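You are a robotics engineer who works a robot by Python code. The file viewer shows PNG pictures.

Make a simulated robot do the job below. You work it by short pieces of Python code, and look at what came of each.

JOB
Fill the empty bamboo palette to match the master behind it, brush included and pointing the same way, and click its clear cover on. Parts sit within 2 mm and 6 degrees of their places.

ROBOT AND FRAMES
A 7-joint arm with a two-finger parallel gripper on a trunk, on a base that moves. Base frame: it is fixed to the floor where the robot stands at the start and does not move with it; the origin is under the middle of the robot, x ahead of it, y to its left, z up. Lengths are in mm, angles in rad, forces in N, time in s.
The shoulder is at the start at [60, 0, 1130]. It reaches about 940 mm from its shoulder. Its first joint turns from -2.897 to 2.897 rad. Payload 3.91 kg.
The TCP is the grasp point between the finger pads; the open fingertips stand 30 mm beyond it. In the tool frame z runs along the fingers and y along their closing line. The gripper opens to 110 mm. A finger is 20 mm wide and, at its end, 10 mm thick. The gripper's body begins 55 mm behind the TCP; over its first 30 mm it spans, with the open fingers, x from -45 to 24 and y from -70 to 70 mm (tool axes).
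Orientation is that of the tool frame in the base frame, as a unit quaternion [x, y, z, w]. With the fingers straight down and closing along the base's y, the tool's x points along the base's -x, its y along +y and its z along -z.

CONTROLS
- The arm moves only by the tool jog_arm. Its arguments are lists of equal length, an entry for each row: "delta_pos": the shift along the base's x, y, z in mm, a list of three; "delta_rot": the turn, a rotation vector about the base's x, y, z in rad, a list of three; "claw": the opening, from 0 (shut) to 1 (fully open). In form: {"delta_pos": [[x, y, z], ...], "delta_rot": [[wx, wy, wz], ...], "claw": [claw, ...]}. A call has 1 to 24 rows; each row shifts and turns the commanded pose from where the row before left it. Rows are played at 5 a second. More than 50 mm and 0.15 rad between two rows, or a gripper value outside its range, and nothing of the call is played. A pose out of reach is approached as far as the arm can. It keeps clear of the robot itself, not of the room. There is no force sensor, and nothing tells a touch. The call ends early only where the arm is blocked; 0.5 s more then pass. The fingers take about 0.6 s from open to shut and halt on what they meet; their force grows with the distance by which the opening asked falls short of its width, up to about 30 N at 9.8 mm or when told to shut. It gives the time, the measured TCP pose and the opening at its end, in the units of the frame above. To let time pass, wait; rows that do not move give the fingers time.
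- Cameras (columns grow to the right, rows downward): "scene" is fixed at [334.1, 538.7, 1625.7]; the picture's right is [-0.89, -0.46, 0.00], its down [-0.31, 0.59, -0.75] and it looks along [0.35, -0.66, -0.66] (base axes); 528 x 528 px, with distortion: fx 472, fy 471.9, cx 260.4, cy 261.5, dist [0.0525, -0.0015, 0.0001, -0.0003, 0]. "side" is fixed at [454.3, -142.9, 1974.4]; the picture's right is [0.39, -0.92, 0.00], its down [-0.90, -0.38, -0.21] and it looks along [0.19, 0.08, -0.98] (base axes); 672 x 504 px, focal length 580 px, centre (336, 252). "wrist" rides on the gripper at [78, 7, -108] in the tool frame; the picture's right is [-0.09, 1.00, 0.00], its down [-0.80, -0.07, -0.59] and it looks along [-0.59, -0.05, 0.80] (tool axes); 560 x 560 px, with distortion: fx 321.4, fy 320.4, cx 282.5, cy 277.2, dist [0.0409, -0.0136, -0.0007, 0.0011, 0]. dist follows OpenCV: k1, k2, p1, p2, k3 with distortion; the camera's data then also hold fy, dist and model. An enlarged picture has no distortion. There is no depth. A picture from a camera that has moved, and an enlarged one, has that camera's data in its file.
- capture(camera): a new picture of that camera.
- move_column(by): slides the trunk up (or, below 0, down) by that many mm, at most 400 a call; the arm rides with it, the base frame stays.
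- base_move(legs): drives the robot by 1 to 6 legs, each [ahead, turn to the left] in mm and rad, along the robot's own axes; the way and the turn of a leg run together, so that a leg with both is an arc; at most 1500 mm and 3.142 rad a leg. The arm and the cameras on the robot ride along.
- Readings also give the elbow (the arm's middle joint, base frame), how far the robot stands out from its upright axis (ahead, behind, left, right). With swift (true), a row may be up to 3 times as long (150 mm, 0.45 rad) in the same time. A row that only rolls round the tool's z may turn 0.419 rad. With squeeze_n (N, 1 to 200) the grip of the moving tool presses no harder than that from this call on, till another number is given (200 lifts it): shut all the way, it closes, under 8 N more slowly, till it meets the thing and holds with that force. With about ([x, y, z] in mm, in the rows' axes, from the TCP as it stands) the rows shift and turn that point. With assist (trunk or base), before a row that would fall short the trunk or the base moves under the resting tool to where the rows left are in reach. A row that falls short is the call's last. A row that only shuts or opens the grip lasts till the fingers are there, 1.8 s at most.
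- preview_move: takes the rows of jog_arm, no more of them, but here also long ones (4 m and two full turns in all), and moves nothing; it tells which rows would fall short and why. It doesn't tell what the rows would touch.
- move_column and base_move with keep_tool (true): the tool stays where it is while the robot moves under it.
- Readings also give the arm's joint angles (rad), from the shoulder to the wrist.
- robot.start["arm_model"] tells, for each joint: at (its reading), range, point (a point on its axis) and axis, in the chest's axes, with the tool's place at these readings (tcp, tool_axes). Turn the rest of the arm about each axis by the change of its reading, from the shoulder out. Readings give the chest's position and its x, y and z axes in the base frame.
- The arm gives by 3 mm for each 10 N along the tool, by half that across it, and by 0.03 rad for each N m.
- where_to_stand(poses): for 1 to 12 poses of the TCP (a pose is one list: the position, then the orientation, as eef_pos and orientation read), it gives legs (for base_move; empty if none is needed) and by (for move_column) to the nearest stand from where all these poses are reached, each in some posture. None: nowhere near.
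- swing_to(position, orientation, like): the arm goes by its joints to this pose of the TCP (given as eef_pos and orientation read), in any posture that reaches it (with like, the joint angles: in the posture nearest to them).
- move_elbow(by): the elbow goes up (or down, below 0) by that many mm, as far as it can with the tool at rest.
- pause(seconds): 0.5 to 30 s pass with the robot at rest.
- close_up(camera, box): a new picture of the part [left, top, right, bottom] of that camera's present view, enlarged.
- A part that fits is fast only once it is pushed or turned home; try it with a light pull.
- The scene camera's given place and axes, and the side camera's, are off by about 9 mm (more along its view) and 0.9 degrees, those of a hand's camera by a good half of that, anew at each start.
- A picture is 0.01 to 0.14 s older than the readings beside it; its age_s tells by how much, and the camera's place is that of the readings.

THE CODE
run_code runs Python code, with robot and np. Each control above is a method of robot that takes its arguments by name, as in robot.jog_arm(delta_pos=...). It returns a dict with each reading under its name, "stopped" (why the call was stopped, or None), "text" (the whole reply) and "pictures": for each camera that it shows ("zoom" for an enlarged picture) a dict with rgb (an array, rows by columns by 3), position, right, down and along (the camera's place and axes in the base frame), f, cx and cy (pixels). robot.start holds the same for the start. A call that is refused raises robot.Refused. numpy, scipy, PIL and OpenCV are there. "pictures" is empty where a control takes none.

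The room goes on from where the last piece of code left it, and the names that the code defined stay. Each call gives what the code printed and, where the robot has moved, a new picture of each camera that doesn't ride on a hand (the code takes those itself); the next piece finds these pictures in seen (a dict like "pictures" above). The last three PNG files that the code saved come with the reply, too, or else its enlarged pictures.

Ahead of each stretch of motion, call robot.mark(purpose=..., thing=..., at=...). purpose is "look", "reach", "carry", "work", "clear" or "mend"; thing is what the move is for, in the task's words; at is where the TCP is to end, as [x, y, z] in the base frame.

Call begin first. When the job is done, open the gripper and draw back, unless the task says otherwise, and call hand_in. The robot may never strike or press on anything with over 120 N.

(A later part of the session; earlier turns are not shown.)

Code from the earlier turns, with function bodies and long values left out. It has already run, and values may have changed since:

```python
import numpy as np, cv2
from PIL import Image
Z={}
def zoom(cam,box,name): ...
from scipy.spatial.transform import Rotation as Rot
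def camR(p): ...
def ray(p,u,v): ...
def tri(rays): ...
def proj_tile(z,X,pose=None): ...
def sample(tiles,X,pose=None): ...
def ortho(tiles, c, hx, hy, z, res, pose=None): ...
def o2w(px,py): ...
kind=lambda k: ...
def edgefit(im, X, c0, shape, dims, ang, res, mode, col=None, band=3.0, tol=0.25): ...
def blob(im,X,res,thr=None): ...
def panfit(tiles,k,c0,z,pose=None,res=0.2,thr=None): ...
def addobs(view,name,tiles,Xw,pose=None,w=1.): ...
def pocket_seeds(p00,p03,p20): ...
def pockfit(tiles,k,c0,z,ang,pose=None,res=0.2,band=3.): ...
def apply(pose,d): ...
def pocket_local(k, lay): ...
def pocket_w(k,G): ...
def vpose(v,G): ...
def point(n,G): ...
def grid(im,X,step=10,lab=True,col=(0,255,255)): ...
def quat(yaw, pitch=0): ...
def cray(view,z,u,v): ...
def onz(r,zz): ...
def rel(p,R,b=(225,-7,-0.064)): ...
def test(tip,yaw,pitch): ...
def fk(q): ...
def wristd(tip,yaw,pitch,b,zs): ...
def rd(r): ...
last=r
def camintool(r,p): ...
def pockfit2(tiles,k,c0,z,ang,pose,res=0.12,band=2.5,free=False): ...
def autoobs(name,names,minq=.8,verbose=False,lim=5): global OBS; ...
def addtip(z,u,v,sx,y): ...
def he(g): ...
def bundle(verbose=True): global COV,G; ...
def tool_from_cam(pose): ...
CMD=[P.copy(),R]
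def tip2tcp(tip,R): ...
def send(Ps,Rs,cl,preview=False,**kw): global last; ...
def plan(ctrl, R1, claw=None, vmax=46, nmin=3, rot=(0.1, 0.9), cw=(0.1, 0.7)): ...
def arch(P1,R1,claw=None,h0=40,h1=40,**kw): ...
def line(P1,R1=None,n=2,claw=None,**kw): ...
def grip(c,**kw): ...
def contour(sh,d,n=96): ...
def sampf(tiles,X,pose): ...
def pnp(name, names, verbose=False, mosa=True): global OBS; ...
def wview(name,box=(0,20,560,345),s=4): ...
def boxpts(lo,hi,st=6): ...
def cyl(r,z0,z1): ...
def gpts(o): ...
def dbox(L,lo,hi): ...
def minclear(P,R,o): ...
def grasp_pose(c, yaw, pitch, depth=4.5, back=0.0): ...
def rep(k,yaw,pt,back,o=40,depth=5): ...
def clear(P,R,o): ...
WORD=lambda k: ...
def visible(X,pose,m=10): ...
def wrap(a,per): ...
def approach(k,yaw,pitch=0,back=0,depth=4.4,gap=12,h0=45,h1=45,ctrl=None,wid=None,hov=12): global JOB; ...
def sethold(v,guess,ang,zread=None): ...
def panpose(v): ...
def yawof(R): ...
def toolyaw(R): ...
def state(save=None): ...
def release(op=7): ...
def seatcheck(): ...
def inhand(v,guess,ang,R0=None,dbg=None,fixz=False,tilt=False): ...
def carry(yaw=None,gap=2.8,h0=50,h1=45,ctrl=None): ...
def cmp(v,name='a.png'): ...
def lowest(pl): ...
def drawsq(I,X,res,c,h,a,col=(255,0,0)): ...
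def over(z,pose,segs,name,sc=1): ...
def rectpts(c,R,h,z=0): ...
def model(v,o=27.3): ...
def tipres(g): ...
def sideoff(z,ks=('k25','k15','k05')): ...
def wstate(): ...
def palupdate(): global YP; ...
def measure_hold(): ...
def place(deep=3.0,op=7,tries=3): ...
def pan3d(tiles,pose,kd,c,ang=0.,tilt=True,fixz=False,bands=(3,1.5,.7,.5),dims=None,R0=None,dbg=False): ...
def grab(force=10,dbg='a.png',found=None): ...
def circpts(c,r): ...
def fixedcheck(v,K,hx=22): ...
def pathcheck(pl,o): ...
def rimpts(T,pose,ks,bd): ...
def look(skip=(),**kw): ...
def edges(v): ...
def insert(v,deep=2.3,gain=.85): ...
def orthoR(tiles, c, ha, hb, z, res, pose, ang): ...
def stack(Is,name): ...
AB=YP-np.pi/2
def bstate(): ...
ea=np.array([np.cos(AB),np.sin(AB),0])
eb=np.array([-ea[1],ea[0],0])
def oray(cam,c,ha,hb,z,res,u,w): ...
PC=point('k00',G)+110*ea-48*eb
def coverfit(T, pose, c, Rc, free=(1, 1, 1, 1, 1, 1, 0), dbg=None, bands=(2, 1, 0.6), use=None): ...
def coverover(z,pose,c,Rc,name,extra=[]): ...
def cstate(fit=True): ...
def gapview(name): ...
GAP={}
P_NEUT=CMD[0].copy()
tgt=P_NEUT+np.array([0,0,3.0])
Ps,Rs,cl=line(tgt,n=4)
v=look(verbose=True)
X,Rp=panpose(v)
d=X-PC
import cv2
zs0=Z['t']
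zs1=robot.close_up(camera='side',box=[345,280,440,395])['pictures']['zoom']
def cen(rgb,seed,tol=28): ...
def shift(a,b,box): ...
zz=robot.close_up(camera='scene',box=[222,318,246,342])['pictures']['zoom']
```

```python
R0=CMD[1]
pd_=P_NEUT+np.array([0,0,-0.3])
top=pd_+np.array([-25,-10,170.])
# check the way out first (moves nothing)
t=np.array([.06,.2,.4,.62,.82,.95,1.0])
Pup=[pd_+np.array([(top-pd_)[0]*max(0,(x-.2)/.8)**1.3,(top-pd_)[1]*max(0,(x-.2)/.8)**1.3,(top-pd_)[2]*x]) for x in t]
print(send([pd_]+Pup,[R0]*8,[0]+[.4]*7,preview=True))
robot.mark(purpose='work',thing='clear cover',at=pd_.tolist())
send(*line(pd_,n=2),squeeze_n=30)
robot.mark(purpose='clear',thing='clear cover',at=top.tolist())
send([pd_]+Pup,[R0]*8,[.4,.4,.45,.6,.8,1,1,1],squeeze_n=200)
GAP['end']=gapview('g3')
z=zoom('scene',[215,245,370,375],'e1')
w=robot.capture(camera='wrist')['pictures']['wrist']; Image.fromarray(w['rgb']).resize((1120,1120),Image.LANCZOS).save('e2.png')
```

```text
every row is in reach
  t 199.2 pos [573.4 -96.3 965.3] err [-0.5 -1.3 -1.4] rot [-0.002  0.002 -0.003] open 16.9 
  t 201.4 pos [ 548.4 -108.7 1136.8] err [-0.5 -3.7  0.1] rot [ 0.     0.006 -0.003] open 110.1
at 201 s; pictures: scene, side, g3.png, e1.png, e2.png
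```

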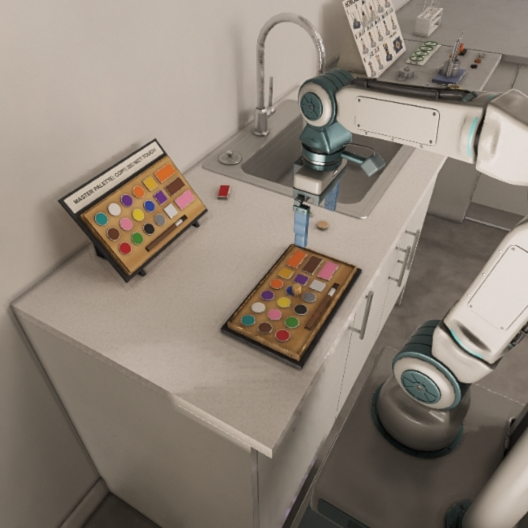

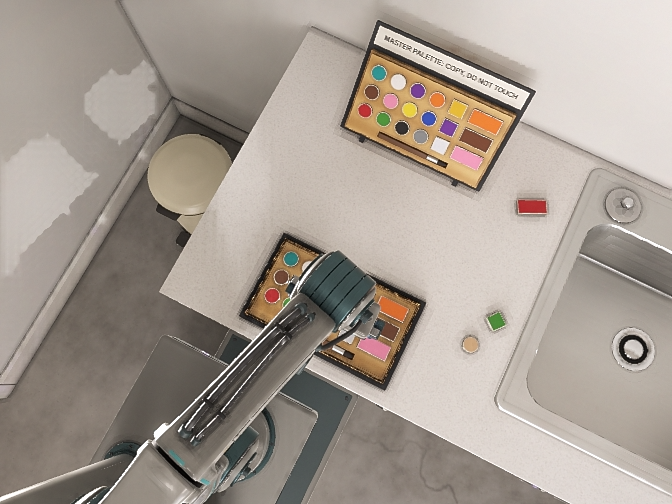

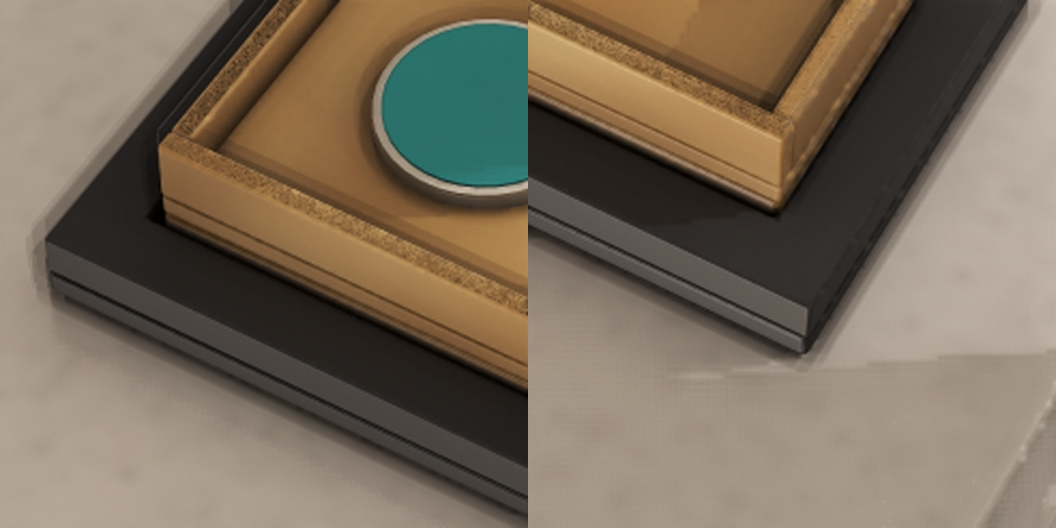

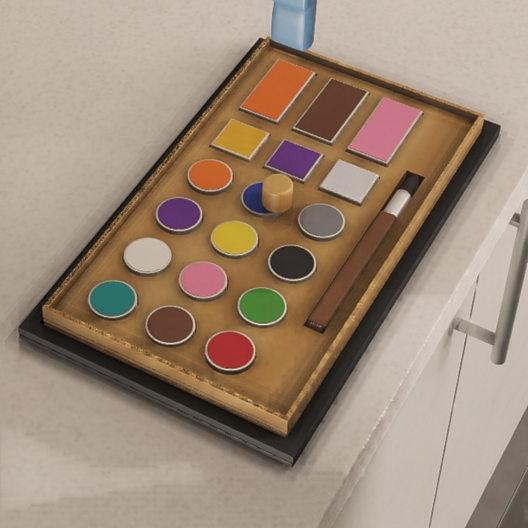

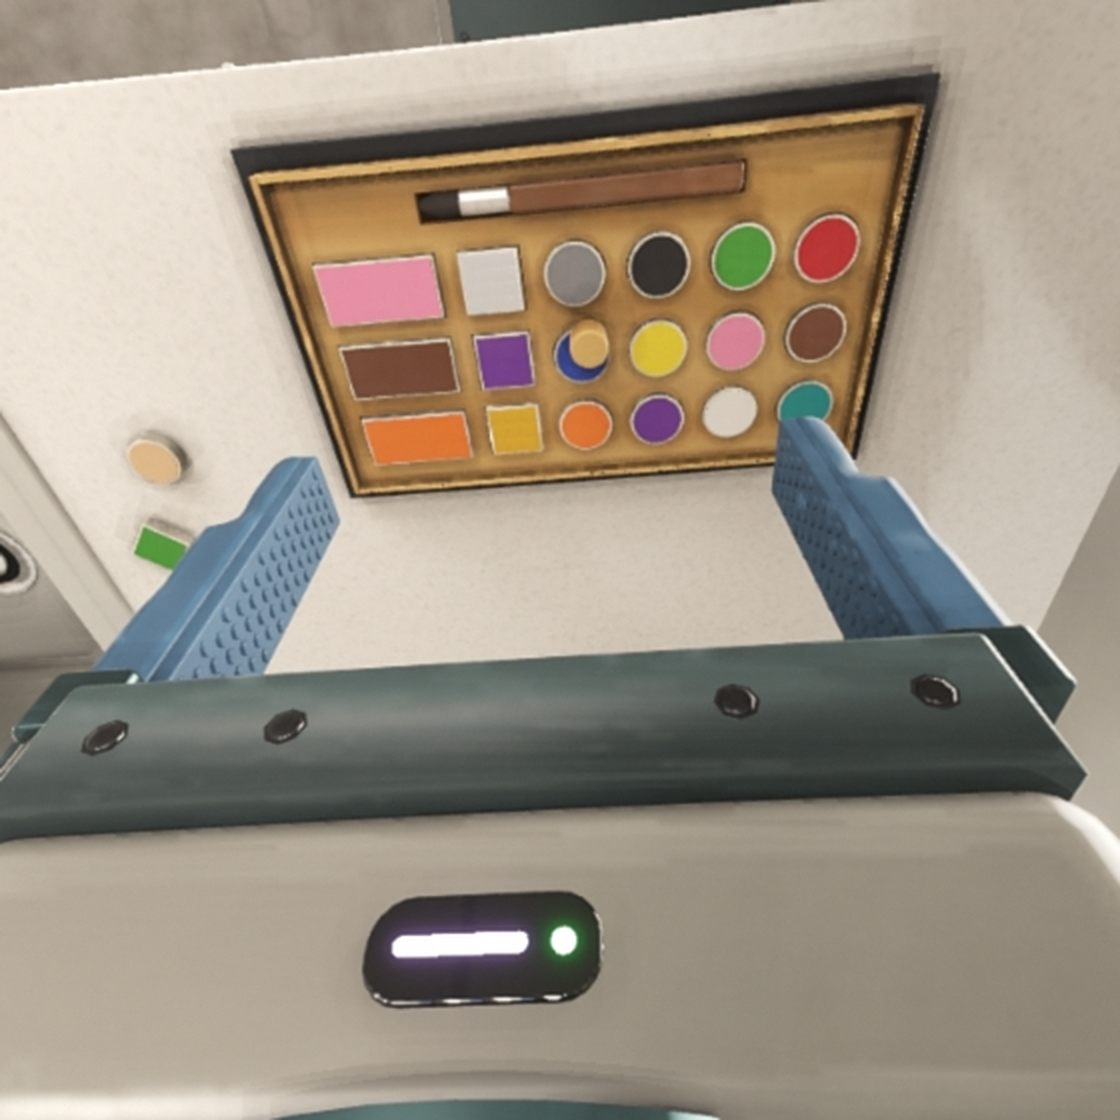

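```python
m=robot.close_up(camera='side',box=[335,40,535,200])['pictures']['zoom']['rgb']
w=robot.close_up(camera='wrist',box=[105,15,485,275])['pictures']['zoom']['rgb']
A=Image.fromarray(m).rotate(23,resample=Image.BICUBIC).resize((1008,756),Image.LANCZOS); B=Image.fromarray(w).rotate(175,resample=Image.BICUBIC).resize((900,900),Image.LANCZOS)
S_=Image.new('RGB',(1908,900)); S_.paste(A,(0,70)); S_.paste(B,(1008,0)); S_.save('cmp.png')
o=[robot.close_up(camera='scene',box=b)['pictures']['zoom']['rgb'] for b in ([340,262,366,288],[315,305,341,331],[284,244,310,270])]
Image.fromarray(np.concatenate(o,1)).save('seam.png')
o=[robot.close_up(camera='wrist',box=b)['pictures']['zoom']['rgb'] for b in ([110,60,180,130],[260,40,330,110],[410,25,480,95])]
Image.fromarray(np.concatenate(o,1)).save('seam2.png')
```

```text
at 201 s; pictures: cmp.png, seam.png, seam2.png
```

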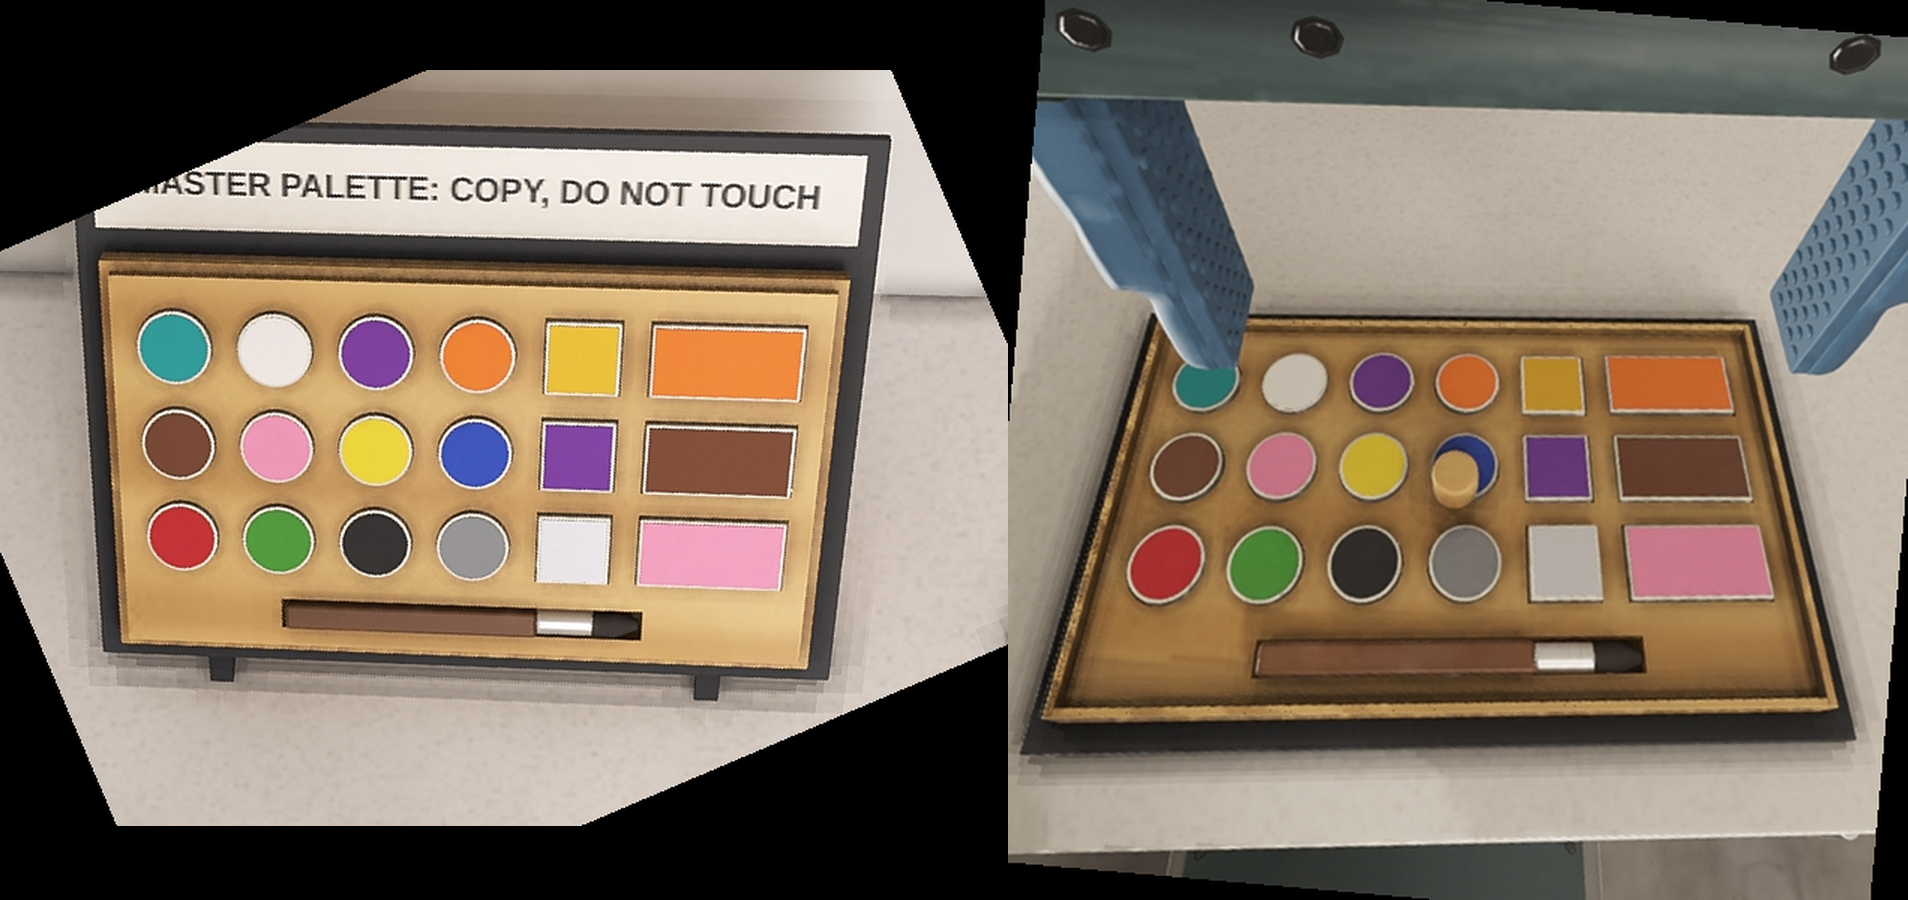

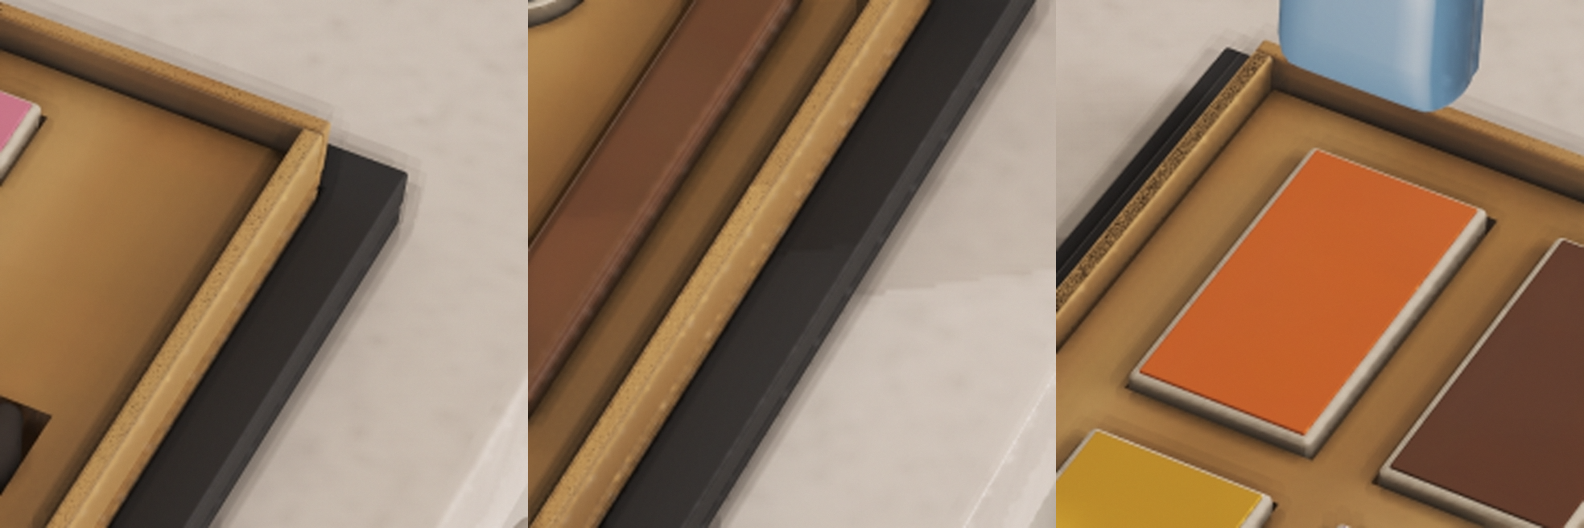

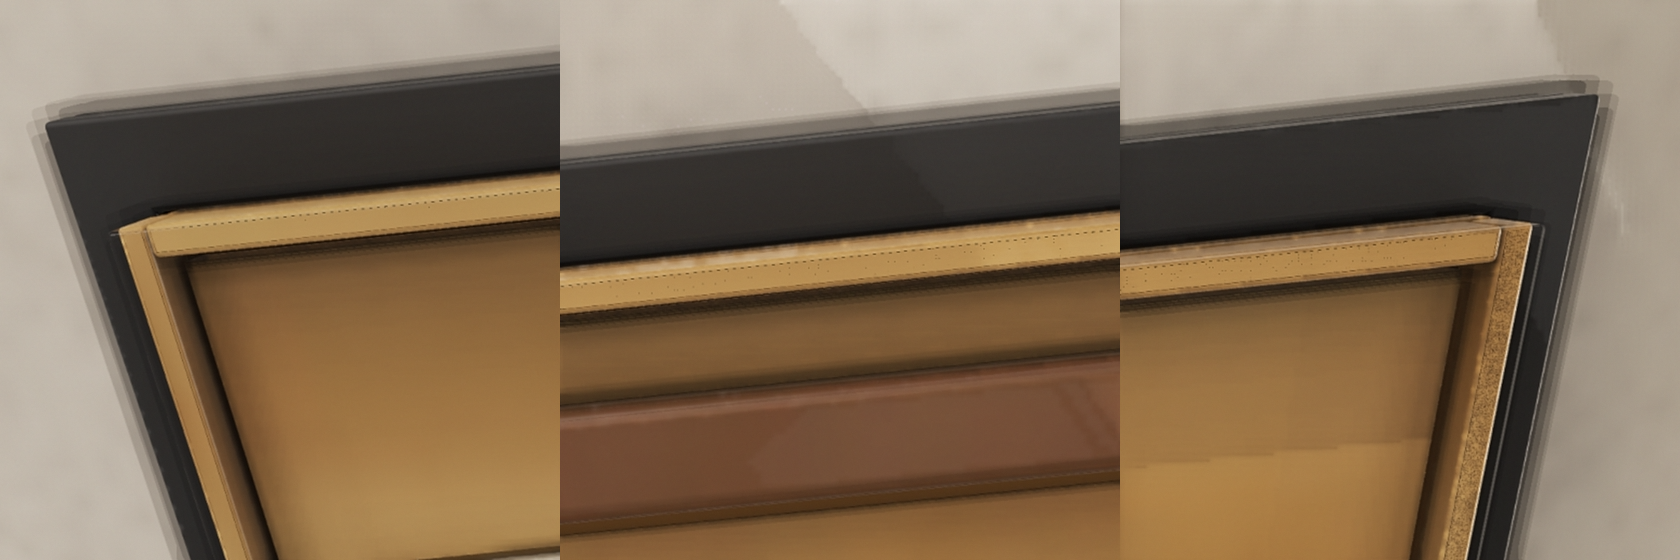

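Request:
hand_in()

```text
Handed in.
```

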